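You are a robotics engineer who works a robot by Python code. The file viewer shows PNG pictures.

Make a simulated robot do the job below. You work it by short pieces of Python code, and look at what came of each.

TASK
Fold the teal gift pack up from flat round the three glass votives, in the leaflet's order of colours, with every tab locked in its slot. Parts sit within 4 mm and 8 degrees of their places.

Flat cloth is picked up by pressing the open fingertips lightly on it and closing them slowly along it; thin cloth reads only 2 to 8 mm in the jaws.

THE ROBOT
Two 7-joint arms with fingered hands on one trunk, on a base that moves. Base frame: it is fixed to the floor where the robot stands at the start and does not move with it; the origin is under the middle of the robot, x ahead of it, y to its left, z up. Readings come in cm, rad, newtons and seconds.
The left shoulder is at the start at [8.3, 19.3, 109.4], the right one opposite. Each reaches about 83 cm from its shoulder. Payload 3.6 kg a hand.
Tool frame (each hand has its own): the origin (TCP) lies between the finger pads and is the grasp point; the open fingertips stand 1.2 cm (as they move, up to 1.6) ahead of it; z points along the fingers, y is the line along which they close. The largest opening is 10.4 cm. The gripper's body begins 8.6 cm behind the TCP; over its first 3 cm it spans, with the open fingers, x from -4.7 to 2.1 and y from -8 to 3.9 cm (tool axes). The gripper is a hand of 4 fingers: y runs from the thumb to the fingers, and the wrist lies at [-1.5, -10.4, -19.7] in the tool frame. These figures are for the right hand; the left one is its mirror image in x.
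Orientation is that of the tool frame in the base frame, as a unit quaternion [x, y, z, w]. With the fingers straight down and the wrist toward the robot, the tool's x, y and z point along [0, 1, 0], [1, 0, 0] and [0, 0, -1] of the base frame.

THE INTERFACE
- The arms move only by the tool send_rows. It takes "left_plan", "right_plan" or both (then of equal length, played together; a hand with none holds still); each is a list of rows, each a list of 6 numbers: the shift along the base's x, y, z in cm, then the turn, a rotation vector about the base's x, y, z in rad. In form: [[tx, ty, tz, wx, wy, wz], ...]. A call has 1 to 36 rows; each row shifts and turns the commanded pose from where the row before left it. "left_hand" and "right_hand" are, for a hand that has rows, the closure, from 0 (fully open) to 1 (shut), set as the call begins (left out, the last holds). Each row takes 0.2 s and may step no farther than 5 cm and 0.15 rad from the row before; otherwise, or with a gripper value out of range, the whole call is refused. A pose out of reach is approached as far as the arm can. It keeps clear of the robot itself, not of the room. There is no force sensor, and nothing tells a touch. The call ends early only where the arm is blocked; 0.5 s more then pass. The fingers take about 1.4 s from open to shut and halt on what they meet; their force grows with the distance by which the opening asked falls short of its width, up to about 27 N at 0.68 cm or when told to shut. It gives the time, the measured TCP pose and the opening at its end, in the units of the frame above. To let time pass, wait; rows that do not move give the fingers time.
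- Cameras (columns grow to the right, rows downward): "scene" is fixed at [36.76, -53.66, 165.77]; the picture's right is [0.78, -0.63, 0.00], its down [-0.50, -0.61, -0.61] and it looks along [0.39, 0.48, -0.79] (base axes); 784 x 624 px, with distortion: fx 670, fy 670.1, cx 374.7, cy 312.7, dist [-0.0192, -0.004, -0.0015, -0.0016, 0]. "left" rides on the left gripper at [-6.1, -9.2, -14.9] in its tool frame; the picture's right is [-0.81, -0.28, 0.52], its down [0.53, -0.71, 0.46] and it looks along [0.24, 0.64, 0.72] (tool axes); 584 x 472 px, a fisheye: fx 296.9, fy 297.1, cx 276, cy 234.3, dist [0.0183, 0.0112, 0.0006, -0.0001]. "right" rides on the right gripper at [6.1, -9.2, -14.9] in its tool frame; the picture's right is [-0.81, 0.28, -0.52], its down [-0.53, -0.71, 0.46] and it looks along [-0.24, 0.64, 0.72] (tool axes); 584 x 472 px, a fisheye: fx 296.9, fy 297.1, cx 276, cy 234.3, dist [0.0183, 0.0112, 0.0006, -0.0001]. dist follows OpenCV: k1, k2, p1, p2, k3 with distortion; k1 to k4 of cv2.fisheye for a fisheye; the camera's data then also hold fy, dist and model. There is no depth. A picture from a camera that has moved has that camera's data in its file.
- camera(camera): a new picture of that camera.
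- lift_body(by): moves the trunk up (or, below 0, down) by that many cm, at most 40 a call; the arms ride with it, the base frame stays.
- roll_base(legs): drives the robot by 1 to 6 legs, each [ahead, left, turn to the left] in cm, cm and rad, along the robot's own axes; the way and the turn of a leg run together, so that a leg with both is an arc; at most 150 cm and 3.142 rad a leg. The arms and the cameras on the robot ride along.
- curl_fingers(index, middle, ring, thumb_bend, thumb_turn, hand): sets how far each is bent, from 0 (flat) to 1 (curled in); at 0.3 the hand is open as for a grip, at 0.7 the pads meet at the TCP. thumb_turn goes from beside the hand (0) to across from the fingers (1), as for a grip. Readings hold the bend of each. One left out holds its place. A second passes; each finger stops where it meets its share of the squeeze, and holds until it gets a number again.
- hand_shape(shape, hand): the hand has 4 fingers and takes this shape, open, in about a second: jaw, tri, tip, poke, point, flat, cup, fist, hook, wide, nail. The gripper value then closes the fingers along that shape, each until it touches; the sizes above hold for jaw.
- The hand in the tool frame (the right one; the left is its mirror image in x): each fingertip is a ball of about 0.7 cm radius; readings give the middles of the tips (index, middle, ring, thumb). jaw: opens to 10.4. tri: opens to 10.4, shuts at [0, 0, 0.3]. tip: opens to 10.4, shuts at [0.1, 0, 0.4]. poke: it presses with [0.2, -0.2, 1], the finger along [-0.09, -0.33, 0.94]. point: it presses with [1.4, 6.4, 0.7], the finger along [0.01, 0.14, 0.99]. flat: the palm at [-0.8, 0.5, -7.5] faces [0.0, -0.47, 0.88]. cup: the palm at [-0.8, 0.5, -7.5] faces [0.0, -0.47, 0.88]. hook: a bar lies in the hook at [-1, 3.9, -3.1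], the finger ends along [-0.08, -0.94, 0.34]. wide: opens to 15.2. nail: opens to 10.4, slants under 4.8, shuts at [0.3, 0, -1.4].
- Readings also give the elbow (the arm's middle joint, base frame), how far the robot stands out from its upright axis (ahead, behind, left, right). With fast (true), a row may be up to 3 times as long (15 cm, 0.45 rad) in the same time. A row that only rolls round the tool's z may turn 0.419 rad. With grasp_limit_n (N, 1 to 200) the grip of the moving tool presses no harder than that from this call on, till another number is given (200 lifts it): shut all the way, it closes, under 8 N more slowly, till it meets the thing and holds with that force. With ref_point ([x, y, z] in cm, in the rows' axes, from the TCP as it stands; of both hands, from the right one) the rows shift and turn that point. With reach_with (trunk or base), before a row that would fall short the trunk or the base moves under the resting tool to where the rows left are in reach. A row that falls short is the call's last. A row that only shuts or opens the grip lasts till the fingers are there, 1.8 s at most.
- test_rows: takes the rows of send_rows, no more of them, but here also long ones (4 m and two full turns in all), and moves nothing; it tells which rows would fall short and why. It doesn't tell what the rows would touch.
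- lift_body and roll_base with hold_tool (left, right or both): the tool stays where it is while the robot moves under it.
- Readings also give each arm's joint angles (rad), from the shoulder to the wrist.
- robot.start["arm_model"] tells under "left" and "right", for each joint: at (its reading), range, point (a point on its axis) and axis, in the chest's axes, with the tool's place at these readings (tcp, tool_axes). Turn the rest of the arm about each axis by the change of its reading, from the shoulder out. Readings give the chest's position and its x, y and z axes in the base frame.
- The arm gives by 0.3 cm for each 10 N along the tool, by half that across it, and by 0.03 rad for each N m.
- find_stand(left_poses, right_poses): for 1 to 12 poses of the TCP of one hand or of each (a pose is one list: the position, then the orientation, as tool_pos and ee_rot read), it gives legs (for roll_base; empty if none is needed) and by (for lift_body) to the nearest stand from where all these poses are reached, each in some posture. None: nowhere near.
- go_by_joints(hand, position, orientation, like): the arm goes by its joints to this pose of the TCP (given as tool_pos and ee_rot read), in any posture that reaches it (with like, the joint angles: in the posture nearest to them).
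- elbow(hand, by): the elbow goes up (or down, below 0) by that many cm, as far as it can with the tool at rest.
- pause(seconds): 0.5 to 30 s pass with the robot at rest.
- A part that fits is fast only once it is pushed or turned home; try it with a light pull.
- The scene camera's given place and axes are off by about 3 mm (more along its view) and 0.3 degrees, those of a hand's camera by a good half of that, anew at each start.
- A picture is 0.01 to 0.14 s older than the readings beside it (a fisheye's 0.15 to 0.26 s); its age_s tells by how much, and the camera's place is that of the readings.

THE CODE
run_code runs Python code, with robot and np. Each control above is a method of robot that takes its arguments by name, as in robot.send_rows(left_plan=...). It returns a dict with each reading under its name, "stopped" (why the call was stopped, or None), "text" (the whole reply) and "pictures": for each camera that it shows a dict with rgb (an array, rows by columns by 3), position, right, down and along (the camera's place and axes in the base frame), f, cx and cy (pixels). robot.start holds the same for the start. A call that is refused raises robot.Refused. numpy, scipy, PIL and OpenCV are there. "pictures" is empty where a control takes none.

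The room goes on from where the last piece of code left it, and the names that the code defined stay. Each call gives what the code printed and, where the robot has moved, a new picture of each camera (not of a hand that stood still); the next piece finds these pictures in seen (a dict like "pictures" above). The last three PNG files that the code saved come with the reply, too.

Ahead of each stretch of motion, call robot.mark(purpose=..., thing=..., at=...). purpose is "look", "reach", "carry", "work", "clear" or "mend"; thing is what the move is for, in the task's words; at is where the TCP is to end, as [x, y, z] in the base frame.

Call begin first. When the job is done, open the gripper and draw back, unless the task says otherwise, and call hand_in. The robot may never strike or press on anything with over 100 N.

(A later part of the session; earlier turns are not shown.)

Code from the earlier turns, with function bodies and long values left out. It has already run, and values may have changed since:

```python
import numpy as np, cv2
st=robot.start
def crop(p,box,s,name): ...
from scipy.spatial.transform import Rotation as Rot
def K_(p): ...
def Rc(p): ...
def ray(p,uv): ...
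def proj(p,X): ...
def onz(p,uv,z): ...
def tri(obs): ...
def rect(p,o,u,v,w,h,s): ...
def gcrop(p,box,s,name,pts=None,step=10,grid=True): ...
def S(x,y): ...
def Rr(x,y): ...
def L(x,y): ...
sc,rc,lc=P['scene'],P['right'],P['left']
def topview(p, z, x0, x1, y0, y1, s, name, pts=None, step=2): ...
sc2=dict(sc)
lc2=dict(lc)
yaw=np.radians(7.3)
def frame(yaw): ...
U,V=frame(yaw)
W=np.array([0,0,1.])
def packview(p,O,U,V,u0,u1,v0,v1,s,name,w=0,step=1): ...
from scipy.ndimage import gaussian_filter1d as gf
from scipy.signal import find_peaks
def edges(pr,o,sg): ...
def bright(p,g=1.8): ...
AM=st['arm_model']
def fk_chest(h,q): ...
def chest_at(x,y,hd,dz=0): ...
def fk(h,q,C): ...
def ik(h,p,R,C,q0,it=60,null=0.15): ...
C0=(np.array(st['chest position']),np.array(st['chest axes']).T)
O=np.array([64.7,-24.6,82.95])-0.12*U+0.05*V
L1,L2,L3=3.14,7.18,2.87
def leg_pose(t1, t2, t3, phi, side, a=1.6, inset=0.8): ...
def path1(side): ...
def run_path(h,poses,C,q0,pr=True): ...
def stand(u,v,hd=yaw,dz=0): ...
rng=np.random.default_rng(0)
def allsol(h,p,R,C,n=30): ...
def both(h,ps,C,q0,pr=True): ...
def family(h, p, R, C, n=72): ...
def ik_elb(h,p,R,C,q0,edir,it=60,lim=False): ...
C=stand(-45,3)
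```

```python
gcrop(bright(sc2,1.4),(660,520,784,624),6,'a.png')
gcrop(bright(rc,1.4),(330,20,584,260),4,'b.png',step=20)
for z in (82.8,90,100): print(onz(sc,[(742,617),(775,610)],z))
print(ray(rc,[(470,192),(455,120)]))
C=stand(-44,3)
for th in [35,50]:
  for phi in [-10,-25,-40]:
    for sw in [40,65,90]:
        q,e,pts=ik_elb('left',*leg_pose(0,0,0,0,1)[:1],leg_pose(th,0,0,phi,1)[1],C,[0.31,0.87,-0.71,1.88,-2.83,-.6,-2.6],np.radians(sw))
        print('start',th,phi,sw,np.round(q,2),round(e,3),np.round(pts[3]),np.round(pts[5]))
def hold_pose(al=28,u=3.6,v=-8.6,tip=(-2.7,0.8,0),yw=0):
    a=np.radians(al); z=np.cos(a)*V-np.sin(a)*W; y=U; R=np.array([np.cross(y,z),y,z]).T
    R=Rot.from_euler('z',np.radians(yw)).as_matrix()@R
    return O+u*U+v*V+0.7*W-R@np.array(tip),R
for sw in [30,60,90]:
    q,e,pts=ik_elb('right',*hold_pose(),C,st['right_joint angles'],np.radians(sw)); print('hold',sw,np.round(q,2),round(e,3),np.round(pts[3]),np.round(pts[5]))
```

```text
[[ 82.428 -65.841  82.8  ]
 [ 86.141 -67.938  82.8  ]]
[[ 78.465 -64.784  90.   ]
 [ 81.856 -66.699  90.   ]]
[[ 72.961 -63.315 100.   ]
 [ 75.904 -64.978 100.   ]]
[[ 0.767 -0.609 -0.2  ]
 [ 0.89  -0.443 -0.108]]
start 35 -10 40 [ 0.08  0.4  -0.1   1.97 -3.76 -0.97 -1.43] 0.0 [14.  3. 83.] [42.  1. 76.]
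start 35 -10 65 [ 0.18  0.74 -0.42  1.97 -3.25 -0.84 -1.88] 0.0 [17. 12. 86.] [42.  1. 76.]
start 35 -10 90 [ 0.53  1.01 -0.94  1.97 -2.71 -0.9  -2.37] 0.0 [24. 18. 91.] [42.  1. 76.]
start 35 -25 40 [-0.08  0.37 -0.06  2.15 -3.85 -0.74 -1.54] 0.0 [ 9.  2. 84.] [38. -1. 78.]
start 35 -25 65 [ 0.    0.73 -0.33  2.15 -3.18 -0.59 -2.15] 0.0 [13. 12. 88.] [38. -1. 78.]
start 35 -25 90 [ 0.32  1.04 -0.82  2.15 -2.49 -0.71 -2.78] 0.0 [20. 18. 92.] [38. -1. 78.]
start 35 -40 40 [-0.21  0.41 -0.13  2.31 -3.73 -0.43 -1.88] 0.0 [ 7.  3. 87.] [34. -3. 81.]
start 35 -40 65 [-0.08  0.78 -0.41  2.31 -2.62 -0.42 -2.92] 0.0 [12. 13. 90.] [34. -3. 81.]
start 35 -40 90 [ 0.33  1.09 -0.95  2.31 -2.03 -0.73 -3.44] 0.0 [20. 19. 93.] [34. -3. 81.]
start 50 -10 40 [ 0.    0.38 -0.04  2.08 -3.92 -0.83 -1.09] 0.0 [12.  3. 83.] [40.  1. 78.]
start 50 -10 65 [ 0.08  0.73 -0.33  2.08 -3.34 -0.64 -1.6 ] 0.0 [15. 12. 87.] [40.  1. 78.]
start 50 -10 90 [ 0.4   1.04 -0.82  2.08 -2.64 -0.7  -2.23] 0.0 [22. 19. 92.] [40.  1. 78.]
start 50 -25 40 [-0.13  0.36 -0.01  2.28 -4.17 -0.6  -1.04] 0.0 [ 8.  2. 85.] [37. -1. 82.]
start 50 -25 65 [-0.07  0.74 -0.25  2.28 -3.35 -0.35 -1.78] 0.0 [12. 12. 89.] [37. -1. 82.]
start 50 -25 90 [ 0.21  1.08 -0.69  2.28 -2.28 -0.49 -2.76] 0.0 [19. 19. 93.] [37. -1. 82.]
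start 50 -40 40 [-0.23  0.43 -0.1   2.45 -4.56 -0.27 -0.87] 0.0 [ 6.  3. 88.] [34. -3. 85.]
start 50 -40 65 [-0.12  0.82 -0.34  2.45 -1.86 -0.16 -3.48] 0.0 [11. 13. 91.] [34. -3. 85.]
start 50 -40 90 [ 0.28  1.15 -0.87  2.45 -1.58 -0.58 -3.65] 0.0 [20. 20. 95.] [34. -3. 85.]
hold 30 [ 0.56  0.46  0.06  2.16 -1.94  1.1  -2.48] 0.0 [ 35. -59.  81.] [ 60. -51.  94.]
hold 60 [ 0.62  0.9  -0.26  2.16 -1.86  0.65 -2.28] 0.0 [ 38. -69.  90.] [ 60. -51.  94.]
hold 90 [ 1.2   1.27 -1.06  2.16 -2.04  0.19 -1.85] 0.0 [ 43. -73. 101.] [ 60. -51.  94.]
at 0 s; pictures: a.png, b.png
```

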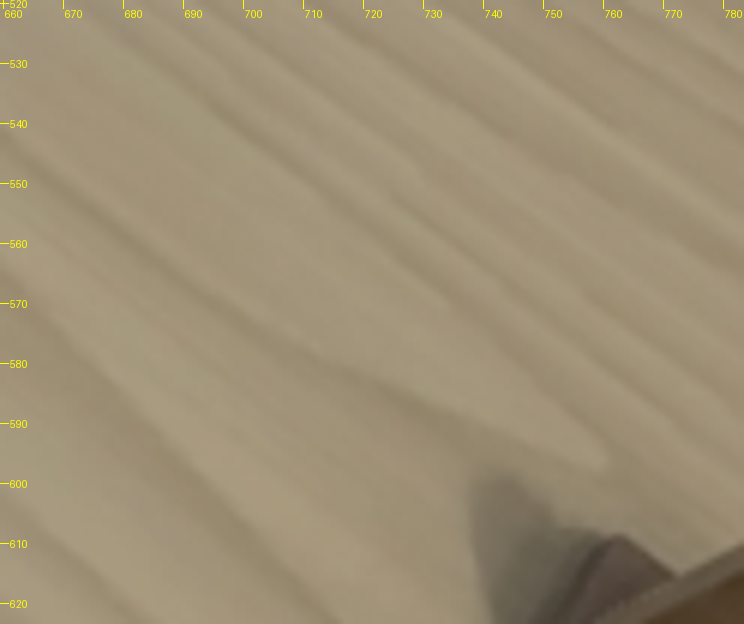

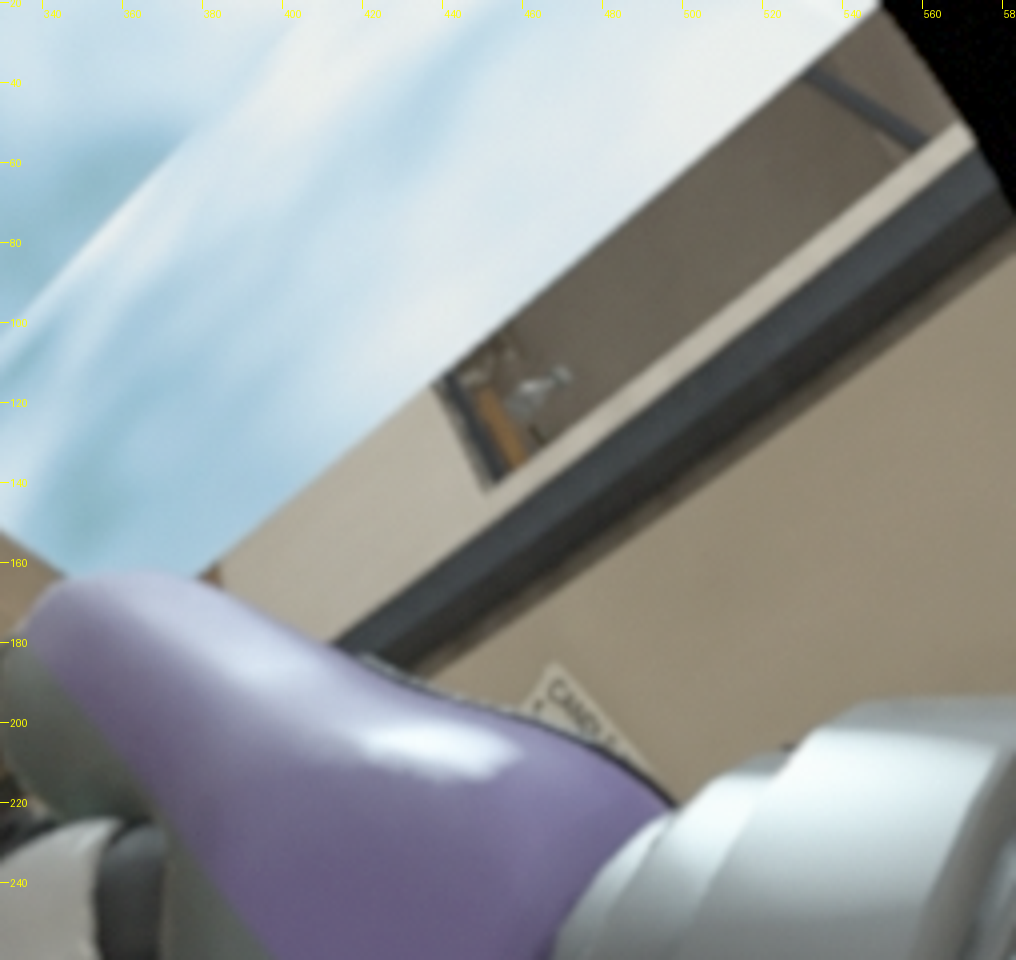

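```python
gcrop(bright(rc,1.4),(260,100,584,440),3,'a.png',step=20,pts=[[80,-67,z] for z in range(83,125,5)]+[[70,-64,z] for z in range(83,125,5)])
C=stand(-44,-3)
def path2(side,phis):
    out=[]
    for t in np.linspace(0,1,25):
        th=30+240*t; phi=np.interp(th,*phis)
        out.append(leg_pose(th/3,th/3,th/3,phi,side))
    return out
for phis in [([30,90,180,250,270],[-15,-15,10,32,32]),([30,90,180,250,270],[-20,0,20,32,32])]:
    print(phis); both('right',path2(-1,phis),C,[1.55,1.26,-1.25,2.4,-1.85,0.46,-0.96])
```

```text
([30, 90, 180, 250, 270], [-15, -15, 10, 32, 32])
0 [ 0.57  1.11 -0.98  2.12 -2.55 -0.85 -2.59] 0.0 0.0 elb [ 37. -78.  93.] wr [ 49. -55.  80.]
2 [ 0.36  1.16 -0.68  2.32 -2.36 -0.51 -2.44] 0.0 0.0 elb [ 35. -79.  95.] wr [ 48. -55.  85.]
4 [ 0.19  1.08 -0.31  2.47 -2.17 -0.05 -2.24] 0.0 0.0 elb [ 32. -78.  94.] wr [ 49. -55.  91.]
6 [ 0.36  1.09 -0.24  2.51 -2.23  0.33 -1.72] 0.3 0.01 elb [ 35. -78.  94.] wr [ 52. -55.  96.]
8 [ 1.02  1.33 -0.84  2.45 -2.21  0.28 -1.16] 0.0 0.0 elb [ 42. -80. 102.] wr [ 55. -54.  98.]
10 [ 1.4   1.3  -1.12  2.36 -1.76  0.38 -1.16] 0.0 0.0 elb [ 44. -79. 103.] wr [ 58. -54. 100.]
12 [ 1.46  1.23 -1.09  2.25 -1.51  0.57 -1.03] 0.0 0.0 elb [ 46. -78. 102.] wr [ 62. -54. 101.]
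14 [ 1.51  1.14 -1.08  2.14 -1.36  0.76 -0.8 ] 0.0 0.0 elb [ 48. -76. 101.] wr [ 65. -53. 102.]
16 [ 1.58  1.05 -1.1   2.01 -1.25  0.93 -0.55] 0.0 0.0 elb [ 51. -75. 101.] wr [ 68. -52. 103.]
18 [ 1.66  0.96 -1.16  1.85 -1.15  1.1  -0.3 ] 0.0 0.0 elb [ 53. -73. 101.] wr [ 72. -51. 103.]
20 [ 1.76  0.85 -1.24  1.66 -1.02  1.27 -0.09] 0.0 0.0 elb [ 56. -70. 102.] wr [ 76. -49. 102.]
22 [ 1.85  0.71 -1.37  1.41 -0.87  1.45  0.08] 0.0 0.0 elb [ 59. -66. 102.] wr [ 81. -47. 101.]
24 [ 1.88  0.54 -1.51  1.03 -0.63  1.69  0.09] 0.0 0.0 elb [ 61. -61. 102.] wr [ 85. -47.  96.]
([30, 90, 180, 250, 270], [-20, 0, 20, 32, 32])
0 [ 0.43  1.1  -0.85  2.18 -2.53 -0.77 -2.69] 0.0 0.0 elb [ 35. -78.  93.] wr [ 47. -55.  80.]
2 [ 0.48  1.19 -0.81  2.3  -2.32 -0.57 -2.45] 0.0 0.0 elb [ 36. -79.  96.] wr [ 48. -55.  85.]
4 [ 0.51  1.23 -0.73  2.37 -2.13 -0.37 -2.18] 0.0 0.0 elb [ 37. -79.  97.] wr [ 50. -55.  88.]
6 [ 0.48  1.2  -0.57  2.4  -1.96 -0.13 -1.92] 0.0 0.0 elb [ 37. -79.  96.] wr [ 52. -55.  91.]
8 [ 0.47  1.1  -0.38  2.42 -2.06  0.21 -1.43] 0.0 0.0 elb [ 36. -78.  94.] wr [ 53. -55.  94.]
10 [ 0.84  1.22 -0.67  2.41 -2.17  0.31 -0.82] 0.0 0.0 elb [ 41. -79.  98.] wr [ 56. -54.  97.]
12 [ 1.12  1.21 -0.84  2.36 -1.92  0.48 -0.62] 0.0 0.0 elb [ 44. -78.  99.] wr [ 58. -53.  99.]
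14 [ 1.25  1.13 -0.84  2.27 -1.7   0.73 -0.44] 0.0 0.0 elb [ 46. -77.  99.] wr [ 62. -52. 101.]
16 [ 1.4   1.04 -0.9   2.13 -1.51  0.95 -0.26] 0.0 0.0 elb [ 49. -75.  99.] wr [ 66. -51. 103.]
18 [ 1.56  0.94 -1.01  1.93 -1.32  1.14 -0.11] 0.0 0.0 elb [ 53. -72.  99.] wr [ 70. -50. 104.]
20 [ 1.7   0.84 -1.15  1.69 -1.11  1.3   0.01] 0.0 0.0 elb [ 56. -70. 101.] wr [ 76. -49. 103.]
22 [ 1.82  0.71 -1.33  1.41 -0.9   1.47  0.09] 0.0 0.0 elb [ 58. -66. 102.] wr [ 81. -47. 101.]
24 [ 1.87  0.54 -1.5   1.03 -0.64  1.7   0.1 ] 0.0 0.0 elb [ 61. -61. 102.] wr [ 85. -47.  96.]
at 0 s; pictures: a.png
```

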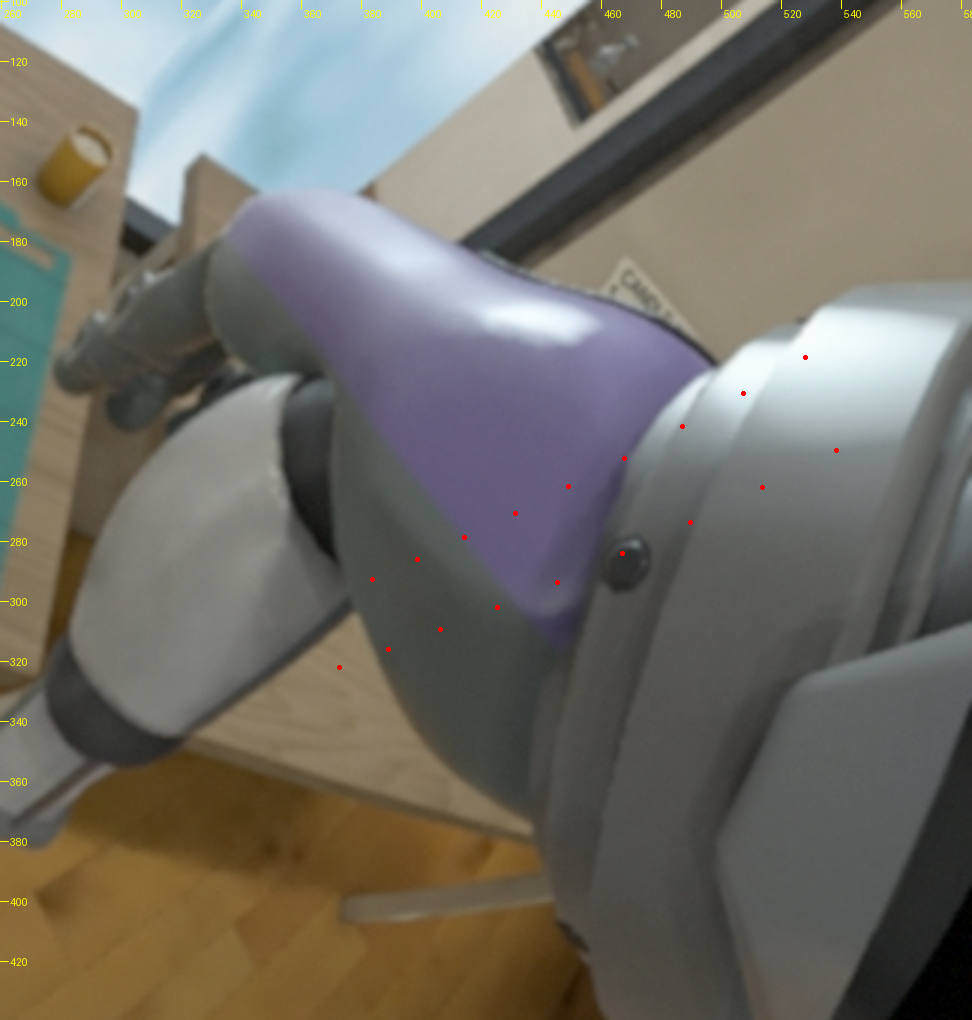

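```python
LOG=[('start',{k:v for k,v in st.items() if k!='pictures'},{'scene':sc2,'left':lc2,'right':rc})]
def show(r,keys=None):
    for k,v in r.items():
        if k in('pictures','text','arm_model'): continue
        if keys is None or any(s in k for s in keys): print(k,v)
robot.mark(purpose='reach',thing='teal gift pack',at=[69,-51,113.7])
r=robot.roll_base(legs=[[19.05,-34.3,0.128]])
show(r); print(r['pictures'].keys())
```

```text
stopped None
t 3.5
left_tool_pos [70.57, -8.33, 103.26]
left_ee_rot [0.662, 0.749, 0.0, -0.001]
left_gripper_width 10.37
left_shape jaw
left_bend [0.3, 0.3, 0.3, 0.3, 0.97]
left_fingertips [[-0.5, 5.76, 0.34], [1.15, 5.93, 0.37], [2.82, 6.01, -0.04], [0.01, -6.01, 0.2]]
left_joint angles [1.747, 0.705, -0.546, 2.047, 0.956, -2.011, 0.799]
left_elbow [48.11, 8.06, 101.93]
right_tool_pos [68.63, -52.67, 113.47]
right_ee_rot [0.662, 0.75, 0.0, -0.001]
right_gripper_width 10.35
right_shape jaw
right_bend [0.3, 0.3, 0.3, 0.3, 0.97]
right_fingertips [[0.57, 5.83, 0.29], [-1.07, 5.87, 0.43], [-2.81, 5.93, 0.07], [-0.02, -5.86, 0.22]]
right_joint angles [2.196, 0.991, -0.712, 2.051, -1.71, 2.011, -2.251]
right_elbow [52.91, -74.68, 112.44]
trunk travel left (down, up) [-32.5, 21.1]
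robot x, y, heading [21.23, -33.83, 0.127]
stands out [59.9, 27.9, 46.0, 52.2]
chest position [27.62, -33.29, 110.5]
chest axes [[0.8322, 0.1041, -0.5447], [-0.1235, 0.9923, 0.0008], [0.5406, 0.0666, 0.8386]]
dict_keys([])
at 4 s; pictures: scene, right, left
```

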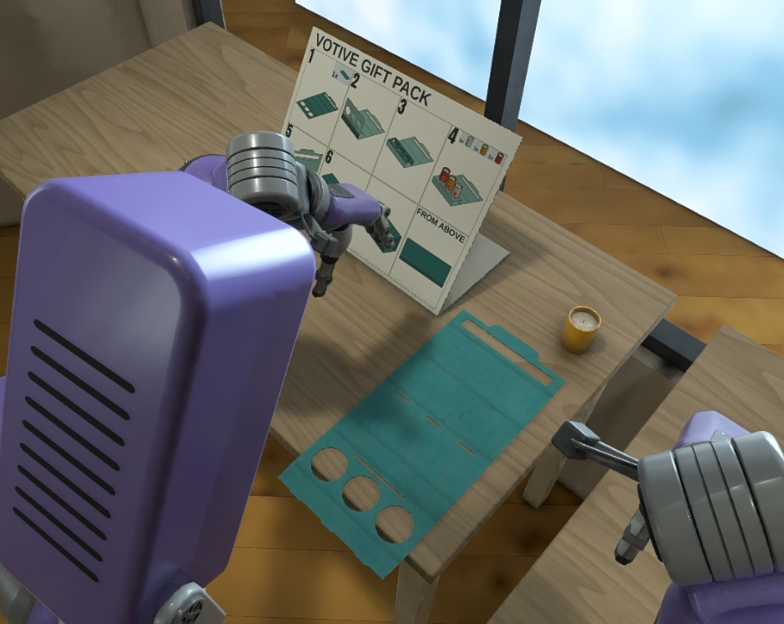

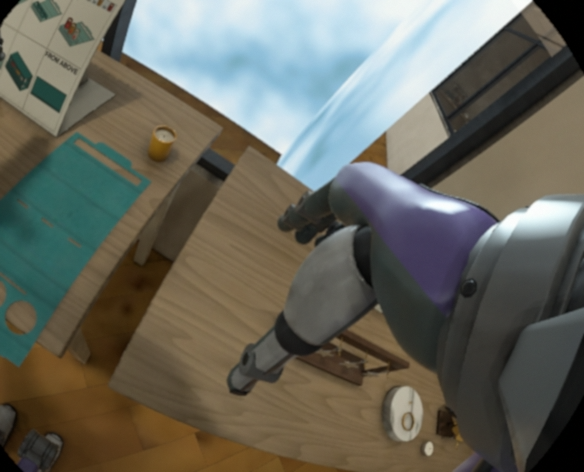

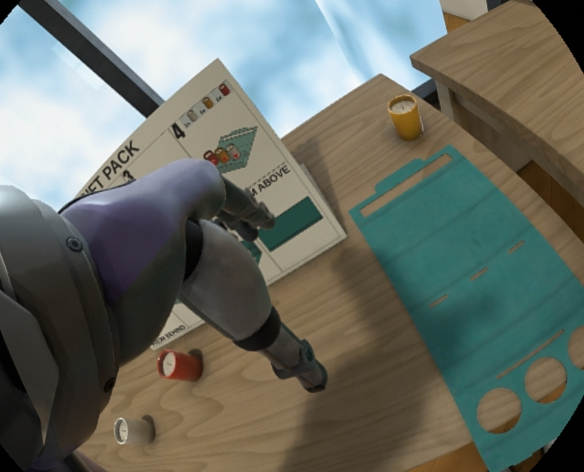

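```python
from scipy.optimize import least_squares
from scipy.ndimage import map_coordinates
def snap(cam,n=4):
    ps=[robot.camera(camera=cam)['pictures'][cam] for i in range(n)]
    q=dict(ps[-1]); q['rgb']=np.clip(np.mean([p['rgb'].astype(float) for p in ps],0),0,255).round().astype(np.uint8); q['cam']=cam; return q
sc2['cam']='scene';lc2['cam']='left';rc['cam']='right'
L1p,R1p=snap('left'),snap('right')
CAL={'scene':np.zeros(6),'left':np.zeros(6),'right':np.zeros(6)}
def cal(p,c=None,extra=None):
    c=CAL[p['cam']] if c is None else c
    if extra is not None: c=c+extra
    R=Rc(p); q=dict(p); q['position']=p['position']+R@c[:3]; R2=R@Rot.from_rotvec(c[3:]).as_matrix()
    q['right'],q['down'],q['along']=R2.T; return q
def tealmap(p):
    f=cv2.GaussianBlur(p['rgb'].astype(np.float32),(0,0),0.5); return (f[...,1]-f[...,0])
DIM0=dict(hw=9.65,a1=3.14,a2=7.18,b1=8.0,b2=6.95,b3=7.03,b4=3.6,hu=7.22,hr=2.45,hv=5.93,su=7.14,wu0=22.88,wu1=24.7,wv=8.1,tab=1.4,ds=3.98)
def flat_pts(D):
    # (u,v,nu,nv): outline points with outward normal
    P_=[]
    far=D['b1']+D['b2']+D['b3']+D['b4']
    for u in np.linspace(-8,24.5,40):
        P_+= [(u,D['hw'],0,1),(u,-D['hw'],0,-1)]
    for v in np.r_[np.linspace(5.3,9,6),-np.linspace(5.3,9,6)]: P_.append((far,v,1,0))
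    for v in np.linspace(-3,3,8): P_.append((far+D['tab'],v,1,0))
    for v in np.linspace(-7.3,7.3,14): P_+=[(D['wu0'],v,1,0),(D['wu1'],v,-1,0)]
    for k in (-1,0,1):
        for a in np.radians(np.linspace(-125,125,16)):
            P_.append((-D['hu']+D['hr']*np.cos(a),k*D['hv']+D['hr']*np.sin(a),-np.cos(a),-np.sin(a)))
    return np.array(P_)
def find_edges(p,X,N,rad=4,tm=None,minc=18):
    tm=tealmap(p) if tm is None else tm
    a=proj(p,X); b=proj(p,X+0.05*N); 
    Wn=np.cross(np.cross(N,W+1e-6),N) 
    n=b-a; n/=np.linalg.norm(n,axis=1,keepdims=True)+1e-9
    return a,n
def edge_obs(p,X,Tn,N,rad=4,minc=18,tm=None):
    tm=tealmap(p) if tm is None else tm
    a=proj(p,X); t=proj(p,X+0.05*Tn)-a; t/=np.linalg.norm(t,axis=1,keepdims=True)+1e-9
    n=np.c_[-t[:,1],t[:,0]]; n*=np.sign(np.sum(n*(proj(p,X+0.05*N)-a),1))[:,None]
    s=np.arange(-rad-2,rad+2.01,.25); ok=np.zeros(len(X),bool); out=a.copy(); H,Wd=tm.shape
    for i in range(len(X)):
        if not(6<a[i,0]<Wd-6 and 6<a[i,1]<H-6): continue
        pr=np.mean([map_coordinates(tm,[a[i,1]+s*n[i,1]+k*t[i,1],a[i,0]+s*n[i,0]+k*t[i,0]],order=1,mode='nearest') for k in(-1,0,1)],0)
        d=-(pr[8:]-pr[:-8]); j=np.argmax(d[4:-4])+4
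        if d[j]<minc*.5 or j in(4,len(d)-5): continue
        c=j+4; hi=pr[max(c-10,0):c].max(); lo=pr[c:c+11].min()
        if hi<15 or hi-lo<minc: continue
        mid=(hi+lo)/2; ks=[k for k in range(max(c-6,0),min(c+6,len(pr)-1)) if pr[k]>=mid>pr[k+1]]
        if not ks: continue
        k=min(ks,key=lambda k:abs(k-c)); e=s[k]+.25*(pr[k]-mid)/(pr[k]-pr[k+1]); out[i]=a[i]+e*n[i]; ok[i]=True
    return ok,out,n
keys=['hw','b4','hu','hr','hv','wu0','wu1','tab']
pics=[sc2,lc2,rc,L1p,R1p]
def unpack(x):
    D=dict(DIM0); D.update({k:DIM0[k]+x[4+i] for i,k in enumerate(keys)}); n=4+len(keys)
    c={'scene':x[n:n+6],'left':x[n+6:n+12],'right':x[n+12:n+18]}; return D,c,x[n+18:].reshape(-1,6)
def world(x):
    D,c,ex=unpack(x); F=flat_pts(D); u_,v_=frame(x[3]); 
    X=x[:3]+F[:,:1]*u_+F[:,1:2]*v_; N=F[:,2:3]*u_+F[:,3:4]*v_; return X,np.cross(W,N),N
x=np.r_[O,yaw,np.zeros(len(keys)+18+6*len(pics))]; x0=x.copy()
sig=np.r_[[5,5,5,.1],[.15]*len(keys),[.2,.2,.35,.004,.004,.004],[.12,.12,.15,.0025,.0025,.0025]*2,[1e-3]*3,[1e-5]*3,[.06,.06,.06,.0012,.0012,.0012]*(len(pics)-1)]
for rad in (6,3,2):
    X,Tn,N=world(x); D,c,ex=unpack(x)
    obs=[edge_obs(cal(p,c[p['cam']],ex[i]),X,Tn,N,rad) for i,p in enumerate(pics)]
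    def res(x):
        X,_,_=world(x); D,c,ex=unpack(x); r_=[]
        for i,p in enumerate(pics):
            ok,o,n=obs[i]; r_.append(np.sum((proj(cal(p,c[p['cam']],ex[i]),X[ok])-o[ok])*n[ok],1)/0.8)
        return np.r_[np.concatenate(r_),(x-x0)/sig]
    sol=least_squares(res,x,loss='soft_l1',x_scale=sig); x=sol.x
    print(rad,[o[0].sum() for o in obs],np.std(sol.fun[:-len(x)])*.8,x[:3],np.degrees(x[3]))
D,c,ex=unpack(x);print(D);print(c);print(ex)
cov=np.linalg.inv(sol.jac.T@sol.jac);print(np.sqrt(np.diag(cov))[:4])
```

```text
6 [np.int64(176), np.int64(126), np.int64(176), np.int64(142), np.int64(98)] 0.3992321605910993 [ 65.828 -24.88   81.951] 7.108154534827801
3 [np.int64(176), np.int64(136), np.int64(176), np.int64(158), np.int64(124)] 0.15494235189779937 [ 65.82  -24.857  81.882] 7.139859864681666
2 [np.int64(176), np.int64(136), np.int64(176), np.int64(159), np.int64(124)] 0.15509304096531515 [ 65.824 -24.856  81.88 ] 7.137985044807401
{'hw': np.float64(9.801643229183592), 'a1': 3.14, 'a2': 7.18, 'b1': 8.0, 'b2': 6.95, 'b3': 7.03, 'b4': np.float64(3.740479439864306), 'hu': np.float64(7.809598493040638), 'hr': np.float64(2.4904603354658956), 'hv': np.float64(6.011144568439875), 'su': 7.14, 'wu0': np.float64(22.90660643306387), 'wu1': np.float64(24.71748697401692), 'wv': 8.1, 'tab': np.float64(1.346236874768497), 'ds': 3.98}
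{'scene': array([ 0.122,  0.063, -0.392, -0.001,  0.007, -0.004]), 'left': array([ 0.067,  0.05 ,  0.056, -0.002,  0.   ,  0.001]), 'right': array([-0.005, -0.17 , -0.053, -0.002,  0.002,  0.002])}
[[ 0.     0.    -0.    -0.     0.    -0.   ]
 [ 0.051 -0.029 -0.028 -0.     0.001 -0.   ]
 [ 0.008 -0.021 -0.018  0.     0.     0.   ]
 [-0.026  0.048  0.04  -0.    -0.001  0.   ]
 [-0.009 -0.005  0.009 -0.     0.     0.   ]]
[0.2   0.125 0.161 0.002]
at 4 s; pictures: none, as the robot has not moved
```

```python
def fit_flat(pics,x=None,rads=(4,2,2),mask=None,verbose=True,psig=.06):
    n=4+len(keys)
    x0=np.r_[O,yaw,np.zeros(len(keys)+18+6*len(pics)),0,0,0]
    x1=x0.copy()
    if x is not None: x1[:n+18]=x[:n+18]
    x=x1
    ds=[1.]*len(keys); ds[keys.index('hu')]=1e-3
    sig=np.r_[[5,5,5,.1],ds,[.2,.2,.35,.004,.004,.004],[.12,.12,.15,.0025,.0025,.0025]*2,[1e-3]*3,[1e-5]*3,([psig]*3+[.0012]*3)*(len(pics)-1),.3,.3,.3]
    ci={'scene':0,'left':1,'right':2}
    for rad in rads:
        X,Tn,N=world(x[:-3]); D,c,ex=unpack(x[:-3])
        obs=[edge_obs(cal(p,c[p['cam']],ex[i]),X,Tn,N,rad) for i,p in enumerate(pics)]
        def res(x):
            X,_,_=world(x[:-3]); D,c,ex=unpack(x[:-3]); r_=[]
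            for i,p in enumerate(pics):
                ok,o,nn=obs[i]; r_.append((np.sum((proj(cal(p,c[p['cam']],ex[i]),X[ok])-o[ok])*nn[ok],1)+x[-3+ci[p['cam']]])/0.5)
            return np.r_[np.concatenate(r_),(x-x0)/sig]
        sol=least_squares(res,x,loss='cauchy',x_scale=sig); x=sol.x
    D,c,ex=unpack(x[:-3]); cov=np.linalg.inv(sol.jac.T@sol.jac)
    if verbose:
        print([int(o[0].sum()) for o in obs],'rms',np.std(sol.fun[:-len(x)])*.5,x[:3],np.degrees(x[3]),'sd',np.sqrt(np.diag(cov))[:4]); print({k:round(float(D[k]),2) for k in keys}); print(c,x[-3:]); print(ex)
    return x,D,c,ex
xf,D,c,ex=fit_flat(pics,x)
for k in c: CAL[k]=c[k].copy()
O1=xf[:3].copy(); U1,V1=frame(xf[3])
for nm,p in (('scene',cal(sc2)),('left',cal(L1p,extra=ex[3]))):
    im=rect(p,O1-16*U1+12*V1,U1,-V1,45,27,40).astype(float); g=im[:,:,1]
    for v0,v1 in [(9.3,8.6),(4,2),(-2,-4),(-8.6,-9.3)]:
        pr=g[int((12-v0)*40):int((12-v1)*40)].mean(0); pr=gf(pr,3)-gf(pr,20)
        pk,_=find_peaks(-pr,prominence=4); print(nm,v0,v1,np.round((pk+.5)/40-16,2))
    t=im[:,:,1]-im[:,:,0]
    for v in [6,3,0,-3,-6]: print('v',v,edges(t[int((12-v)*40)-8:int((12-v)*40)+8].mean(0),-16,1))
    for u in [-13,-12,-11]: print('u',u,edges(t[:,int((u+16)*40)-2:int((u+16)*40)+2].mean(1),12,-1))
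packview(cal(L1p,extra=ex[3]),O1,U1,V1,-15,29,-15,12,36,'a.png');
```

```text
[176, 136, 176, 159, 124] rms 0.14696991740871784 [ 65.317 -24.914  81.916] 7.117258328585047 sd [0.157 0.126 0.171 0.002]
{'hw': 9.79, 'b4': 4.32, 'hu': 7.22, 'hr': 2.51, 'hv': 6.01, 'wu0': 23.49, 'wu1': 25.35, 'tab': 1.35}
{'scene': array([ 0.135,  0.039, -0.434, -0.001,  0.007, -0.004]), 'left': array([ 0.014,  0.04 ,  0.073, -0.002, -0.   ,  0.   ]), 'right': array([ 0.007, -0.349, -0.059, -0.004,  0.002,  0.002])} [0.122 0.152 0.019]
[[ 0.     0.    -0.    -0.     0.    -0.   ]
 [ 0.023 -0.022 -0.012 -0.001  0.003 -0.   ]
 [ 0.002 -0.016 -0.024  0.     0.     0.   ]
 [-0.018  0.044  0.025  0.    -0.001  0.   ]
 [ 0.     0.005  0.013 -0.001  0.     0.   ]]
scene 9.3 8.6 [-13.51 -10.36  -4.54  -3.09   0.16   8.29  15.36  22.56  26.09]
scene 4 2 [-13.51 -10.31  -6.29  -3.76  -3.01   0.14   8.29  15.39  22.56  25.29  27.51]
scene -2 -4 [-13.54 -10.36  -3.76  -3.06   0.14   8.31  15.34  22.51  23.91  25.29  27.51]
scene -8.6 -9.3 [-13.54 -10.29  -3.01   0.16   8.44  15.41  22.64  28.09]
v 6 [-13.45  -9.68  -4.72   7.23   7.62  23.52  25.33  26.3 ]
v 3 [-13.28  -4.1   -3.7   23.5   25.33  27.7 ]
v 0 [-13.45  -9.68  -4.75  -4.12  -3.7    7.2    7.62  23.5   25.33  27.7 ]
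v -3 [-13.25  -4.12  -3.7   23.52  25.35  27.67]
v -6 [-13.45  -9.72  -4.72   7.2    7.62  23.5   25.35  26.3 ]
u -13 [ 9.6  -9.55]
u -12 [ 9.68 -9.6 ]
u -11 [ 9.75 -9.7 ]
left 9.3 8.6 [-13.44 -10.39  -4.54  -3.11   0.16   8.31  15.41  22.61  26.04]
left 4 2 [-14.16 -10.34  -4.06  -3.06   0.14   3.96   8.26  15.39  22.59  25.29  27.46]
left -2 -4 [-11.71 -10.29  -8.26  -4.04  -3.06   0.11   8.31  15.31  22.54  23.89  25.29  27.46]
left -8.6 -9.3 [-3.11  0.16  8.41 15.41 22.59 28.04]
v 6 [-13.5   -9.75  -4.7    7.18   7.65  23.5   25.35  26.28]
v 3 [-13.32  -4.12  -3.68  23.48  25.38  27.62]
v 0 [-12.62  -9.78  -4.72  -4.12  -3.68   7.18   7.65  23.5   25.35  27.67]
v -3 [-11.08  -4.12  -3.7   23.48  25.35  27.65]
v -6 [-4.7   7.18  7.62 23.45 25.35 26.25]
u -13 [9.32 0.82]
u -12 [ 9.65 -1.35]
u -11 [ 9.72 -3.03]
at 4 s; pictures: a.png
```

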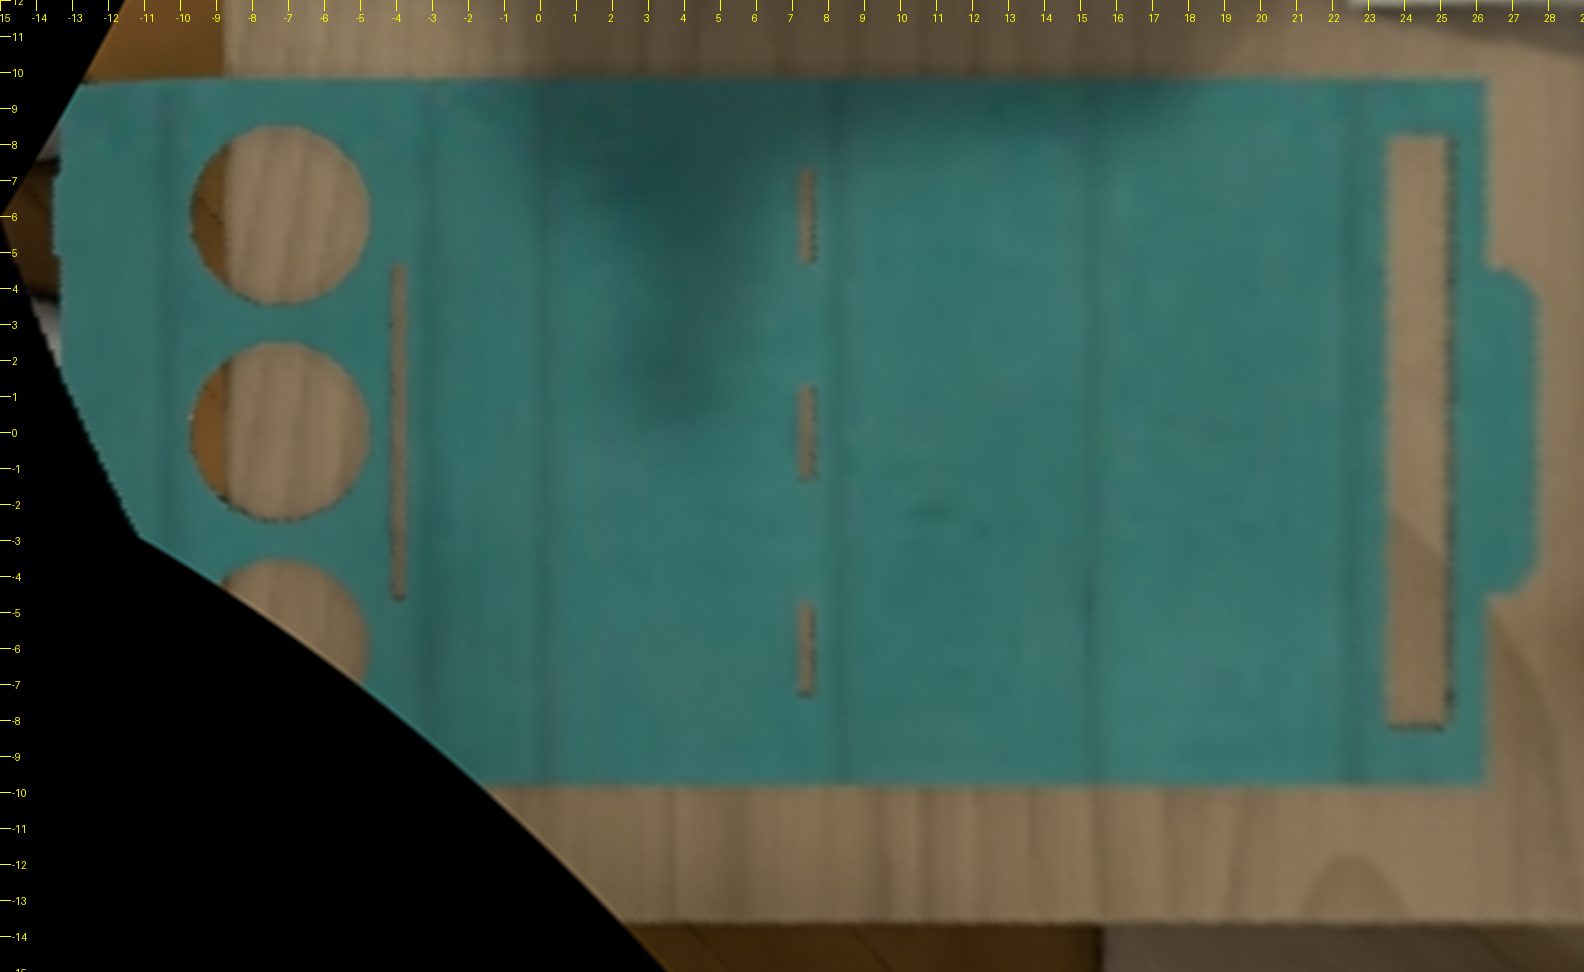

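```python
O=O1+0.14*U1; yaw=xf[3]; U,V=frame(yaw); L1,L2,L3=3.21,7.27,2.95
print(O)
robot.mark(purpose='reach',thing='teal gift pack (inner wall and base)',at=[52,-38,82])
r=robot.hand_shape(shape='tip',hand='right'); show(r,['right_'])
r=robot.curl_fingers(index=0,middle=0,ring=0.58,thumb_bend=0.1,thumb_turn=0,hand='left'); show(r,['left_'])
cur=r
```

```text
[ 65.456 -24.896  81.916]
right_tool_pos [68.67, -52.41, 113.51]
right_ee_rot [0.662, 0.75, 0.0, -0.001]
right_gripper_width 9.77
right_shape tip
right_bend [0.31, 0.92, 0.93, 0.3, 0.97]
right_fingertips [[0.03, 5.79, 0.17], [-0.83, -0.23, -4.56], [-2.61, -0.62, -5.15], [-0.02, -5.86, 0.22]]
right_joint angles [2.197, 0.991, -0.712, 2.051, -1.71, 2.011, -2.251]
right_elbow [52.91, -74.68, 112.44]
left_tool_pos [70.54, -8.31, 103.17]
left_ee_rot [0.662, 0.749, 0.0, 0.0]
left_gripper_width 13.96
left_shape fingers
left_bend [0.18, 0.04, 0.57, 0.07, 0.63]
left_fingertips [[-0.94, 7.32, -0.41], [1.13, 10.1, -1.5], [2.8, 2.37, -0.03], [-5.35, -7.41, -1.74]]
left_joint angles [1.747, 0.705, -0.546, 2.047, 0.956, -2.011, 0.799]
left_elbow [48.11, 8.06, 101.93]
at 6 s; pictures: scene, right, left
```

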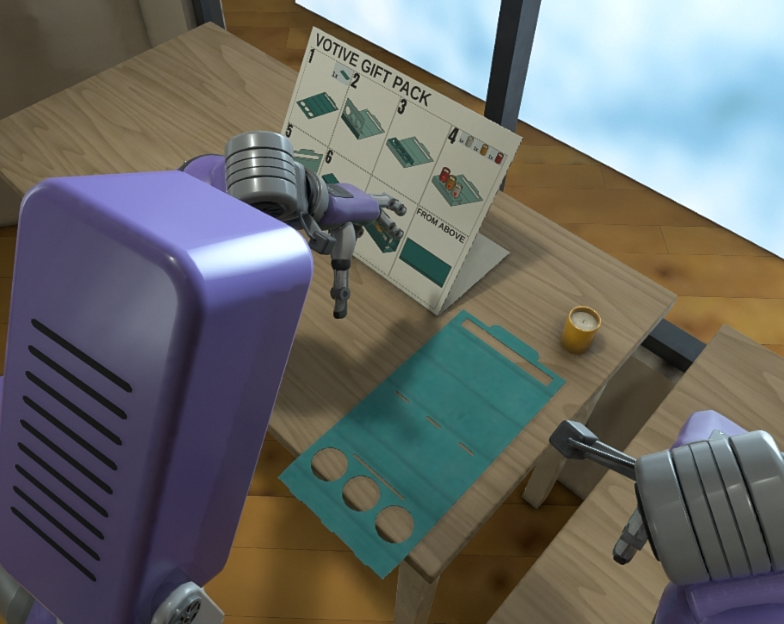

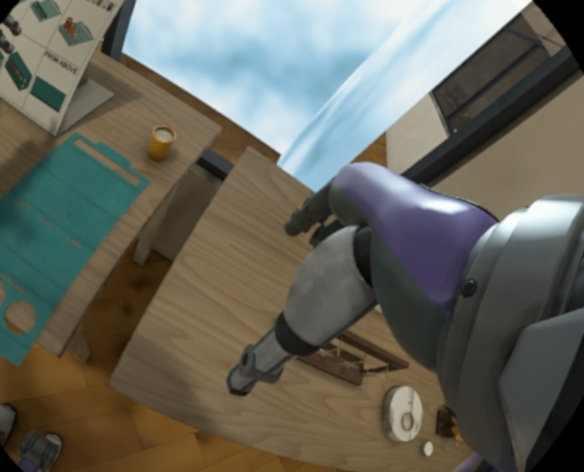

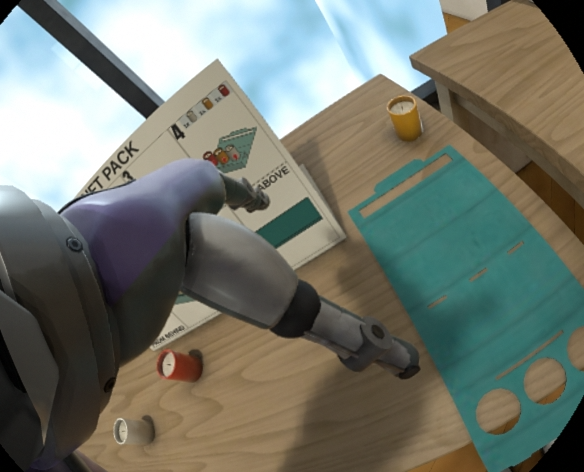

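```python
r=robot.curl_fingers(index=0.42,middle=0,ring=0,thumb_bend=0.68,thumb_turn=0.93,hand='right'); cur=r
show(r,['bend','tips','width'])
from scipy.spatial.transform import Slerp
from scipy.interpolate import PchipInterpolator
def pose(r,h): return np.array(r[h+'_tool_pos'],float),Rot.from_quat(r[h+'_ee_rot']).as_matrix()
def rows_of(ps):
    return [list(map(float,np.r_[b[0]-a[0],Rot.from_matrix(b[1]@a[1].T).as_rotvec()])) for a,b in zip(ps[:-1],ps[1:])]
def dense(wps,m=40):
    # smooth curve through waypoint poses
    P_=np.array([w[0] for w in wps]); Rs=Rot.from_matrix(np.array([w[1] for w in wps]))
    dl=np.maximum(np.linalg.norm(np.diff(P_,axis=0),axis=1)/4,(Rs[1:]*Rs[:-1].inv()).magnitude()/.12)+1e-6
    s=np.r_[0,np.cumsum(dl)]; t=np.linspace(0,s[-1],m*len(wps))
    Pp=PchipInterpolator(s,P_)(t) if len(wps)>2 else P_[0]+(P_[1]-P_[0])*(t/s[-1])[:,None]
    return Pp,Slerp(s,Rs)(np.clip(t,0,s[-1]))
def resample(Pp,Rs,vs=4.,ws=.13,n=None,ease=True):
    dl=np.maximum(np.linalg.norm(np.diff(Pp,axis=0),axis=1)/vs,(Rs[1:]*Rs[:-1].inv()).magnitude()/ws)+1e-9
    s=np.r_[0,np.cumsum(dl)]
    if n is None: n=max(1,int(np.ceil(s[-1]+(1.7 if ease and s[-1]>1 else 0))))
    w=np.ones(n)
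    if ease and n>=4: w[0]=.6;w[-1]=.35;w[-2]=.7
    t=np.clip(np.r_[0,np.cumsum(w)]/w.sum()*s[-1],0,s[-1])
    Pq=np.array([np.interp(t,s,Pp[:,k]) for k in range(3)]).T; Rq=Slerp(s,Rs)(t).as_matrix()
    return list(zip(Pq,Rq))
def traj(wps,vs=4.,ws=.13,n=None,ease=True): return resample(*dense(wps),vs,ws,n,ease)
def Cnow(r=None):
    r=cur if r is None else r
    return np.array(r['chest position']),np.array(r['chest axes']).T
def pk(X): X=np.array(X)-O; return np.stack([X@U,X@V,X@W],-1)
def wp(u,v,w): return O+u*U+v*V+w*W
```

```text
left_gripper_width 16.42
left_bend [0.0, 0.0, 0.57, 0.15, 0.0]
left_fingertips [[-1.17, 9.6, -2.43], [1.12, 10.56, -1.94], [2.8, 2.37, -0.03], [-10.73, -4.05, -8.69]]
right_gripper_width 4.11
right_bend [0.41, 0.74, 0.77, 0.68, 0.97]
right_fingertips [[0.58, 4.38, 0.4], [-1.0, 1.44, -1.62], [-2.71, 0.61, -2.46], [0.86, -1.18, 0.29]]
at 9 s; pictures: scene, right, left
```

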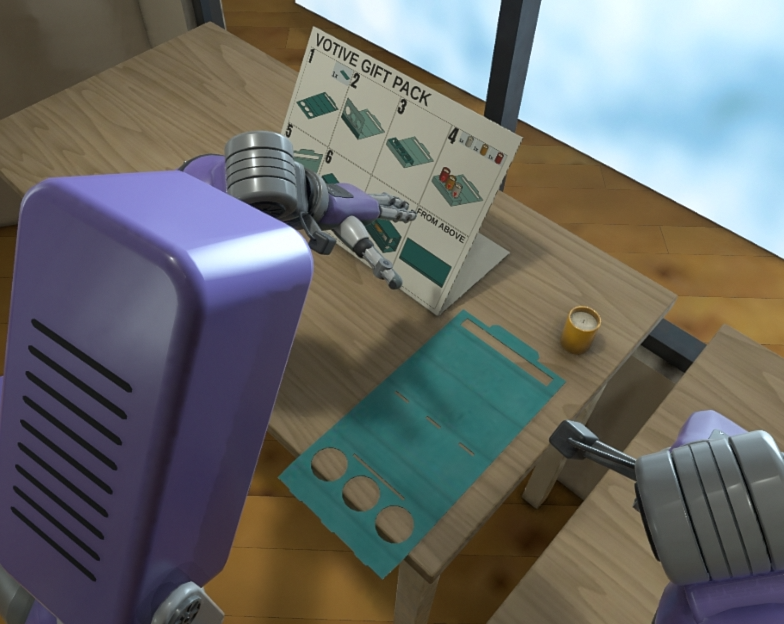

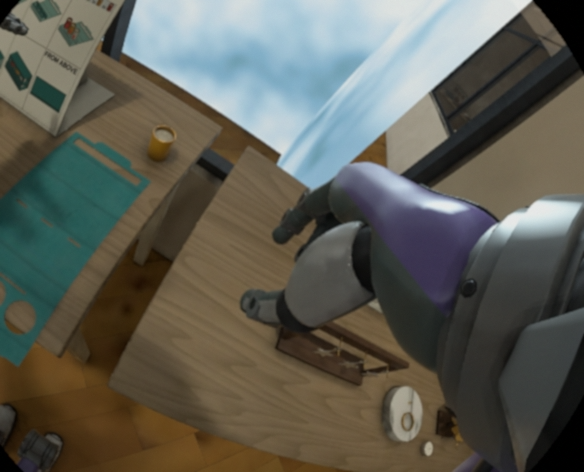

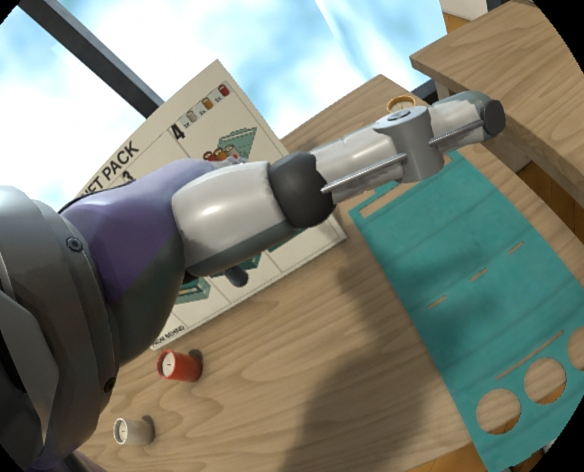

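```python
def legR(th,phi,side=-1):
    t=np.radians(th); d=-np.cos(t)*U+np.sin(t)*W; n=-np.cos(t)*W-np.sin(t)*U
    z=np.cos(np.radians(phi))*(-side*V)+np.sin(np.radians(phi))*d; y=-n
    return np.array([np.cross(y,z),y,z]).T
def legP(t1,t2,t3,a=1.65,v=-8.8):
    D_=lambda t:-np.cos(np.radians(t))*U+np.sin(np.radians(t))*W
    return O-0.07*W+L1*D_(t1)+L2*D_(t1+t2)+a*D_(t1+t2+t3)+v*V
G=np.array([0.6,-0.3,0.35]); TH=np.array([0.7,-1.1,0.3])
def at(pt,R,g): return (pt-R@np.array(g),R)
def holdR(al=28):
    a=np.radians(al); z=-np.cos(a)*V-np.sin(a)*W; y=U; return np.array([np.cross(y,z),y,z]).T
RING=np.array([2.8,2.37,-0.03])
R0=legR(35,-20)
preR=at(wp(-15.5,-12,-2.0),R0,TH)
preL=at(wp(3.6,11,3.2),holdR(),RING)
pr0,pl0=pose(cur,'right'),pose(cur,'left')
sl=lambda A,B,t: Slerp([0,1],Rot.from_matrix([A,B]))(t).as_matrix()
wr=[pr0,(wp(-11,-20,18),sl(pr0[1],R0,.5)),(wp(-17,-14,5),sl(pr0[1],R0,.85)),preR]
wl=[pl0,(wp(3,14,13),sl(pl0[1],preL[1],.65)),preL]
n=max(len(traj(wr)),len(traj(wl)))-1
tr,tl=traj(wr,n=n),traj(wl,n=n)
print(n); t=robot.test_rows(left_plan=rows_of(tl),right_plan=rows_of(tr)); print(t['text'])
PH=([30,90,180,250,270],[-20,-10,12,31,31])
fold=[at(legP(th/3,th/3,th/3),legR(th,np.interp(th,*PH)),G) for th in np.linspace(35,270,25)]
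full=[pr0,wr[1],wr[2],preR,at(wp(-12.1,-8.8,-1.3),R0,TH)]+fold
t=robot.test_rows(right_plan=rows_of(full)); print(t)
```

```text
14
right hand would fall short: row 4, 5, 6, 7, 8, 9, 10, 11, 12, 13 (row 4: joint 4 at its end (1 is at the shoulder); short by 1.3 cm and 0.052 rad; another posture of the arm reaches the last pose; with reach_with the robot looks for a place from which the rows are in reach)
left fingertips at the last pose, as now bent (base frame): [[74.8, -12.5, 89.8], [75.8, -11.7, 87.5], [67.7, -13.6, 85.1], [61.1, -13.1, 101.2]]
right fingertips at the last pose, as now bent (base frame): [[54.9, -38.3, 84.4], [54.2, -40.8, 81.5], [54.9, -42.2, 80.1], [51.5, -38.7, 80.0]]
{'stopped': None, 'text': 'right hand would fall short: row 1, 2, 3, 4, 5, 6, 7, 8, 9, 10, 11, 12 (row 1: joint 4 at its end (1 is at the shoulder); short by 9.5 cm and 0.367 rad; another posture of the arm reaches the last pose; with reach_with the robot looks for a place from which the rows are in reach)\nright fingertips at the last pose, as now bent (base frame): [[69.2, -33.3, 83.5], [72.3, -33.8, 85.9], [73.1, -33.6, 87.8], [74.8, -32.8, 83.3]]', 'right hand would fall short': 'row 1, 2, 3, 4, 5, 6, 7, 8, 9, 10, 11, 12 (row 1: joint 4 at its end (1 is at the shoulder); short by 9.5 cm and 0.367 rad; another posture of the arm reaches the last pose; with reach_with the robot looks for a place from which the rows are in reach)', 'right fingertips at the last pose, as now bent (base frame)': [[69.2, -33.3, 83.5], [72.3, -33.8, 85.9], [73.1, -33.6, 87.8], [74.8, -32.8, 83.3]], 'pictures': {}}
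at 9 s; pictures: scene
```

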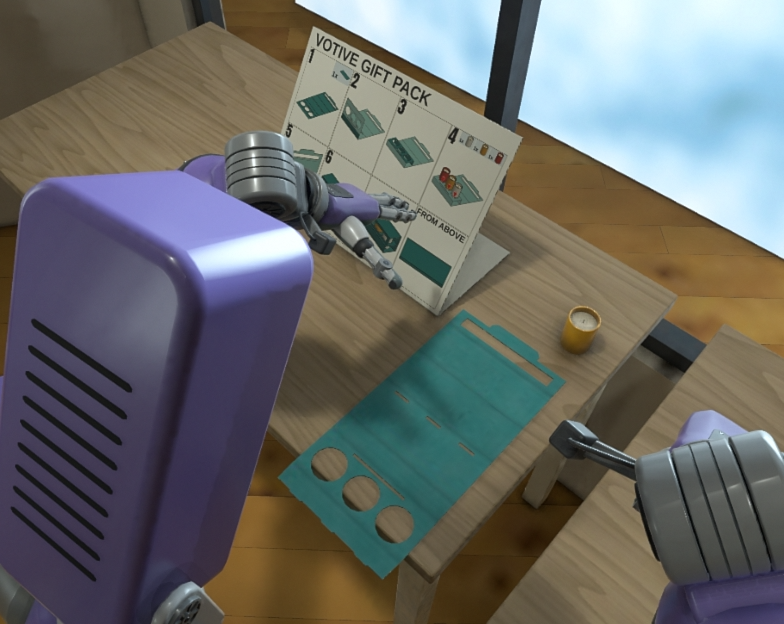

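```python
C=Cnow()
def handpts(h='right',tips=None):
    # spheres (x,y,z,r) in the tool frame, right hand; mirrored for left
    S_=[(-1.5,-10.4,-19.7,5.5),(-1.5,-7.1,-15.3,4.5),(6.1,-9.2,-14.9,2.3),(-1.3,-3.5,-11,3.3),(-2.7,0.5,-7.5,2),(0.4,0.5,-7.5,2),(-2.9,2.2,-6,1.7),(0.6,2.2,-6,1.7)]
    S_=np.array(S_,float)
    if h=='left': S_[:,0]*=-1
    return S_
def table_clear(X,r):
    q=pk(X); du=np.maximum(-8.9-q[...,0],0); dw=np.maximum(np.maximum(q[...,2]+.15,-3-q[...,2]),0)
    return np.hypot(du,dw)-r
def check(h,ps,tips=None):
    S_=handpts(h)
    if tips is not None: S_=np.r_[S_,np.c_[tips,[.8]*len(tips)]]
    out=[]
    for p,R in ps:
        c_=table_clear(p+S_[:,:3]@R.T,S_[:,3]); out.append((round(float(c_.min()),1),int(c_.argmin())))
    return out
qpre,e,pts=ik_elb('right',*preR,C,[0.5,1.1,-0.9,2.15,-2.5,-0.8,-2.65],np.radians(88)); print(qpre,e)
q0=np.array(cur['right_joint angles'])
qm,e,pts=ik_elb('right',*at(wp(-14,-14,7),legR(55,-10),TH),C,qpre,np.radians(88)); print(qm,e)
qs=PchipInterpolator([0,.78,1],[q0,qm,qpre])(np.linspace(0,1,80))
ps=[fk('right',q,C)[:2] for q in qs]
tipsR=np.array([[.58,4.38,.4],[-1.1,10.5,-1.9],[-2.8,10,-2.3],TH])
print(np.round(pk([p for p,R in ps[::6]]),1)); print(check('right',ps[::6],tipsR))
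Pp=np.array([p for p,R in ps]); Pp+=np.linspace(1,0,80)[:,None]*(pr0[0]-Pp[0]); Rs=Rot.from_matrix(np.array([pr0[1]]+[R for p,R in ps[1:]]))
tr=resample(Pp,Rs); n=len(tr)-1; tl=traj(wl,n=n); print(n)
print(robot.test_rows(left_plan=rows_of(tl),right_plan=rows_of(tr))['text'])
full=tr[::2]+[preR,at(wp(-12.1,-8.8,-1.3),R0,TH)]+fold[::2]
print(len(tr[::2]),len(full)); print(robot.test_rows(right_plan=rows_of(full))['text'])
```

```text
[ 0.068  0.892 -0.45   1.996 -2.978 -0.833 -2.247] 1.1068589263481276e-15
[-0.097  1.021 -0.104  2.264 -2.998 -0.58  -1.643] 1.2374961635546782e-15
[[ -0.2 -27.7  31.6]
 [  6.7 -24.1  25.1]
 [ 10.3 -22.6  19.6]
 [ 11.2 -22.1  14.7]
 [  9.7 -21.5  10.7]
 [  6.5 -20.5   7.6]
 [  2.3 -19.1   5.4]
 [ -2.2 -17.5   4.3]
 [ -6.4 -16.1   4.2]
 [ -9.9 -15.1   5. ]
 [-12.3 -14.5   6.5]
 [-13.6 -14.3   7.1]
 [-14.3 -13.9   3.7]
 [-14.5 -12.8  -0.8]]
[(30.5, 8), (24.3, 11), (18.9, 11), (14.1, 11), (10.1, 11), (6.9, 11), (4.1, 1), (2.8, 1), (2.5, 3), (3.0, 4), (4.5, 4), (5.2, 4), (3.4, 6), (2.0, 6)]
20
every row is in reach
left fingertips at the last pose, as now bent (base frame): [[74.8, -12.5, 89.8], [75.8, -11.7, 87.5], [67.7, -13.6, 85.1], [61.1, -13.1, 101.2]]
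right fingertips at the last pose, as now bent (base frame): [[54.9, -38.3, 84.4], [54.2, -40.8, 81.5], [54.9, -42.2, 80.1], [51.5, -38.7, 80.0]]
11 26
every row is in reach
right fingertips at the last pose, as now bent (base frame): [[69.2, -33.3, 83.4], [72.3, -33.8, 85.8], [73.1, -33.6, 87.7], [74.8, -32.8, 83.2]]
at 9 s; pictures: scene
```

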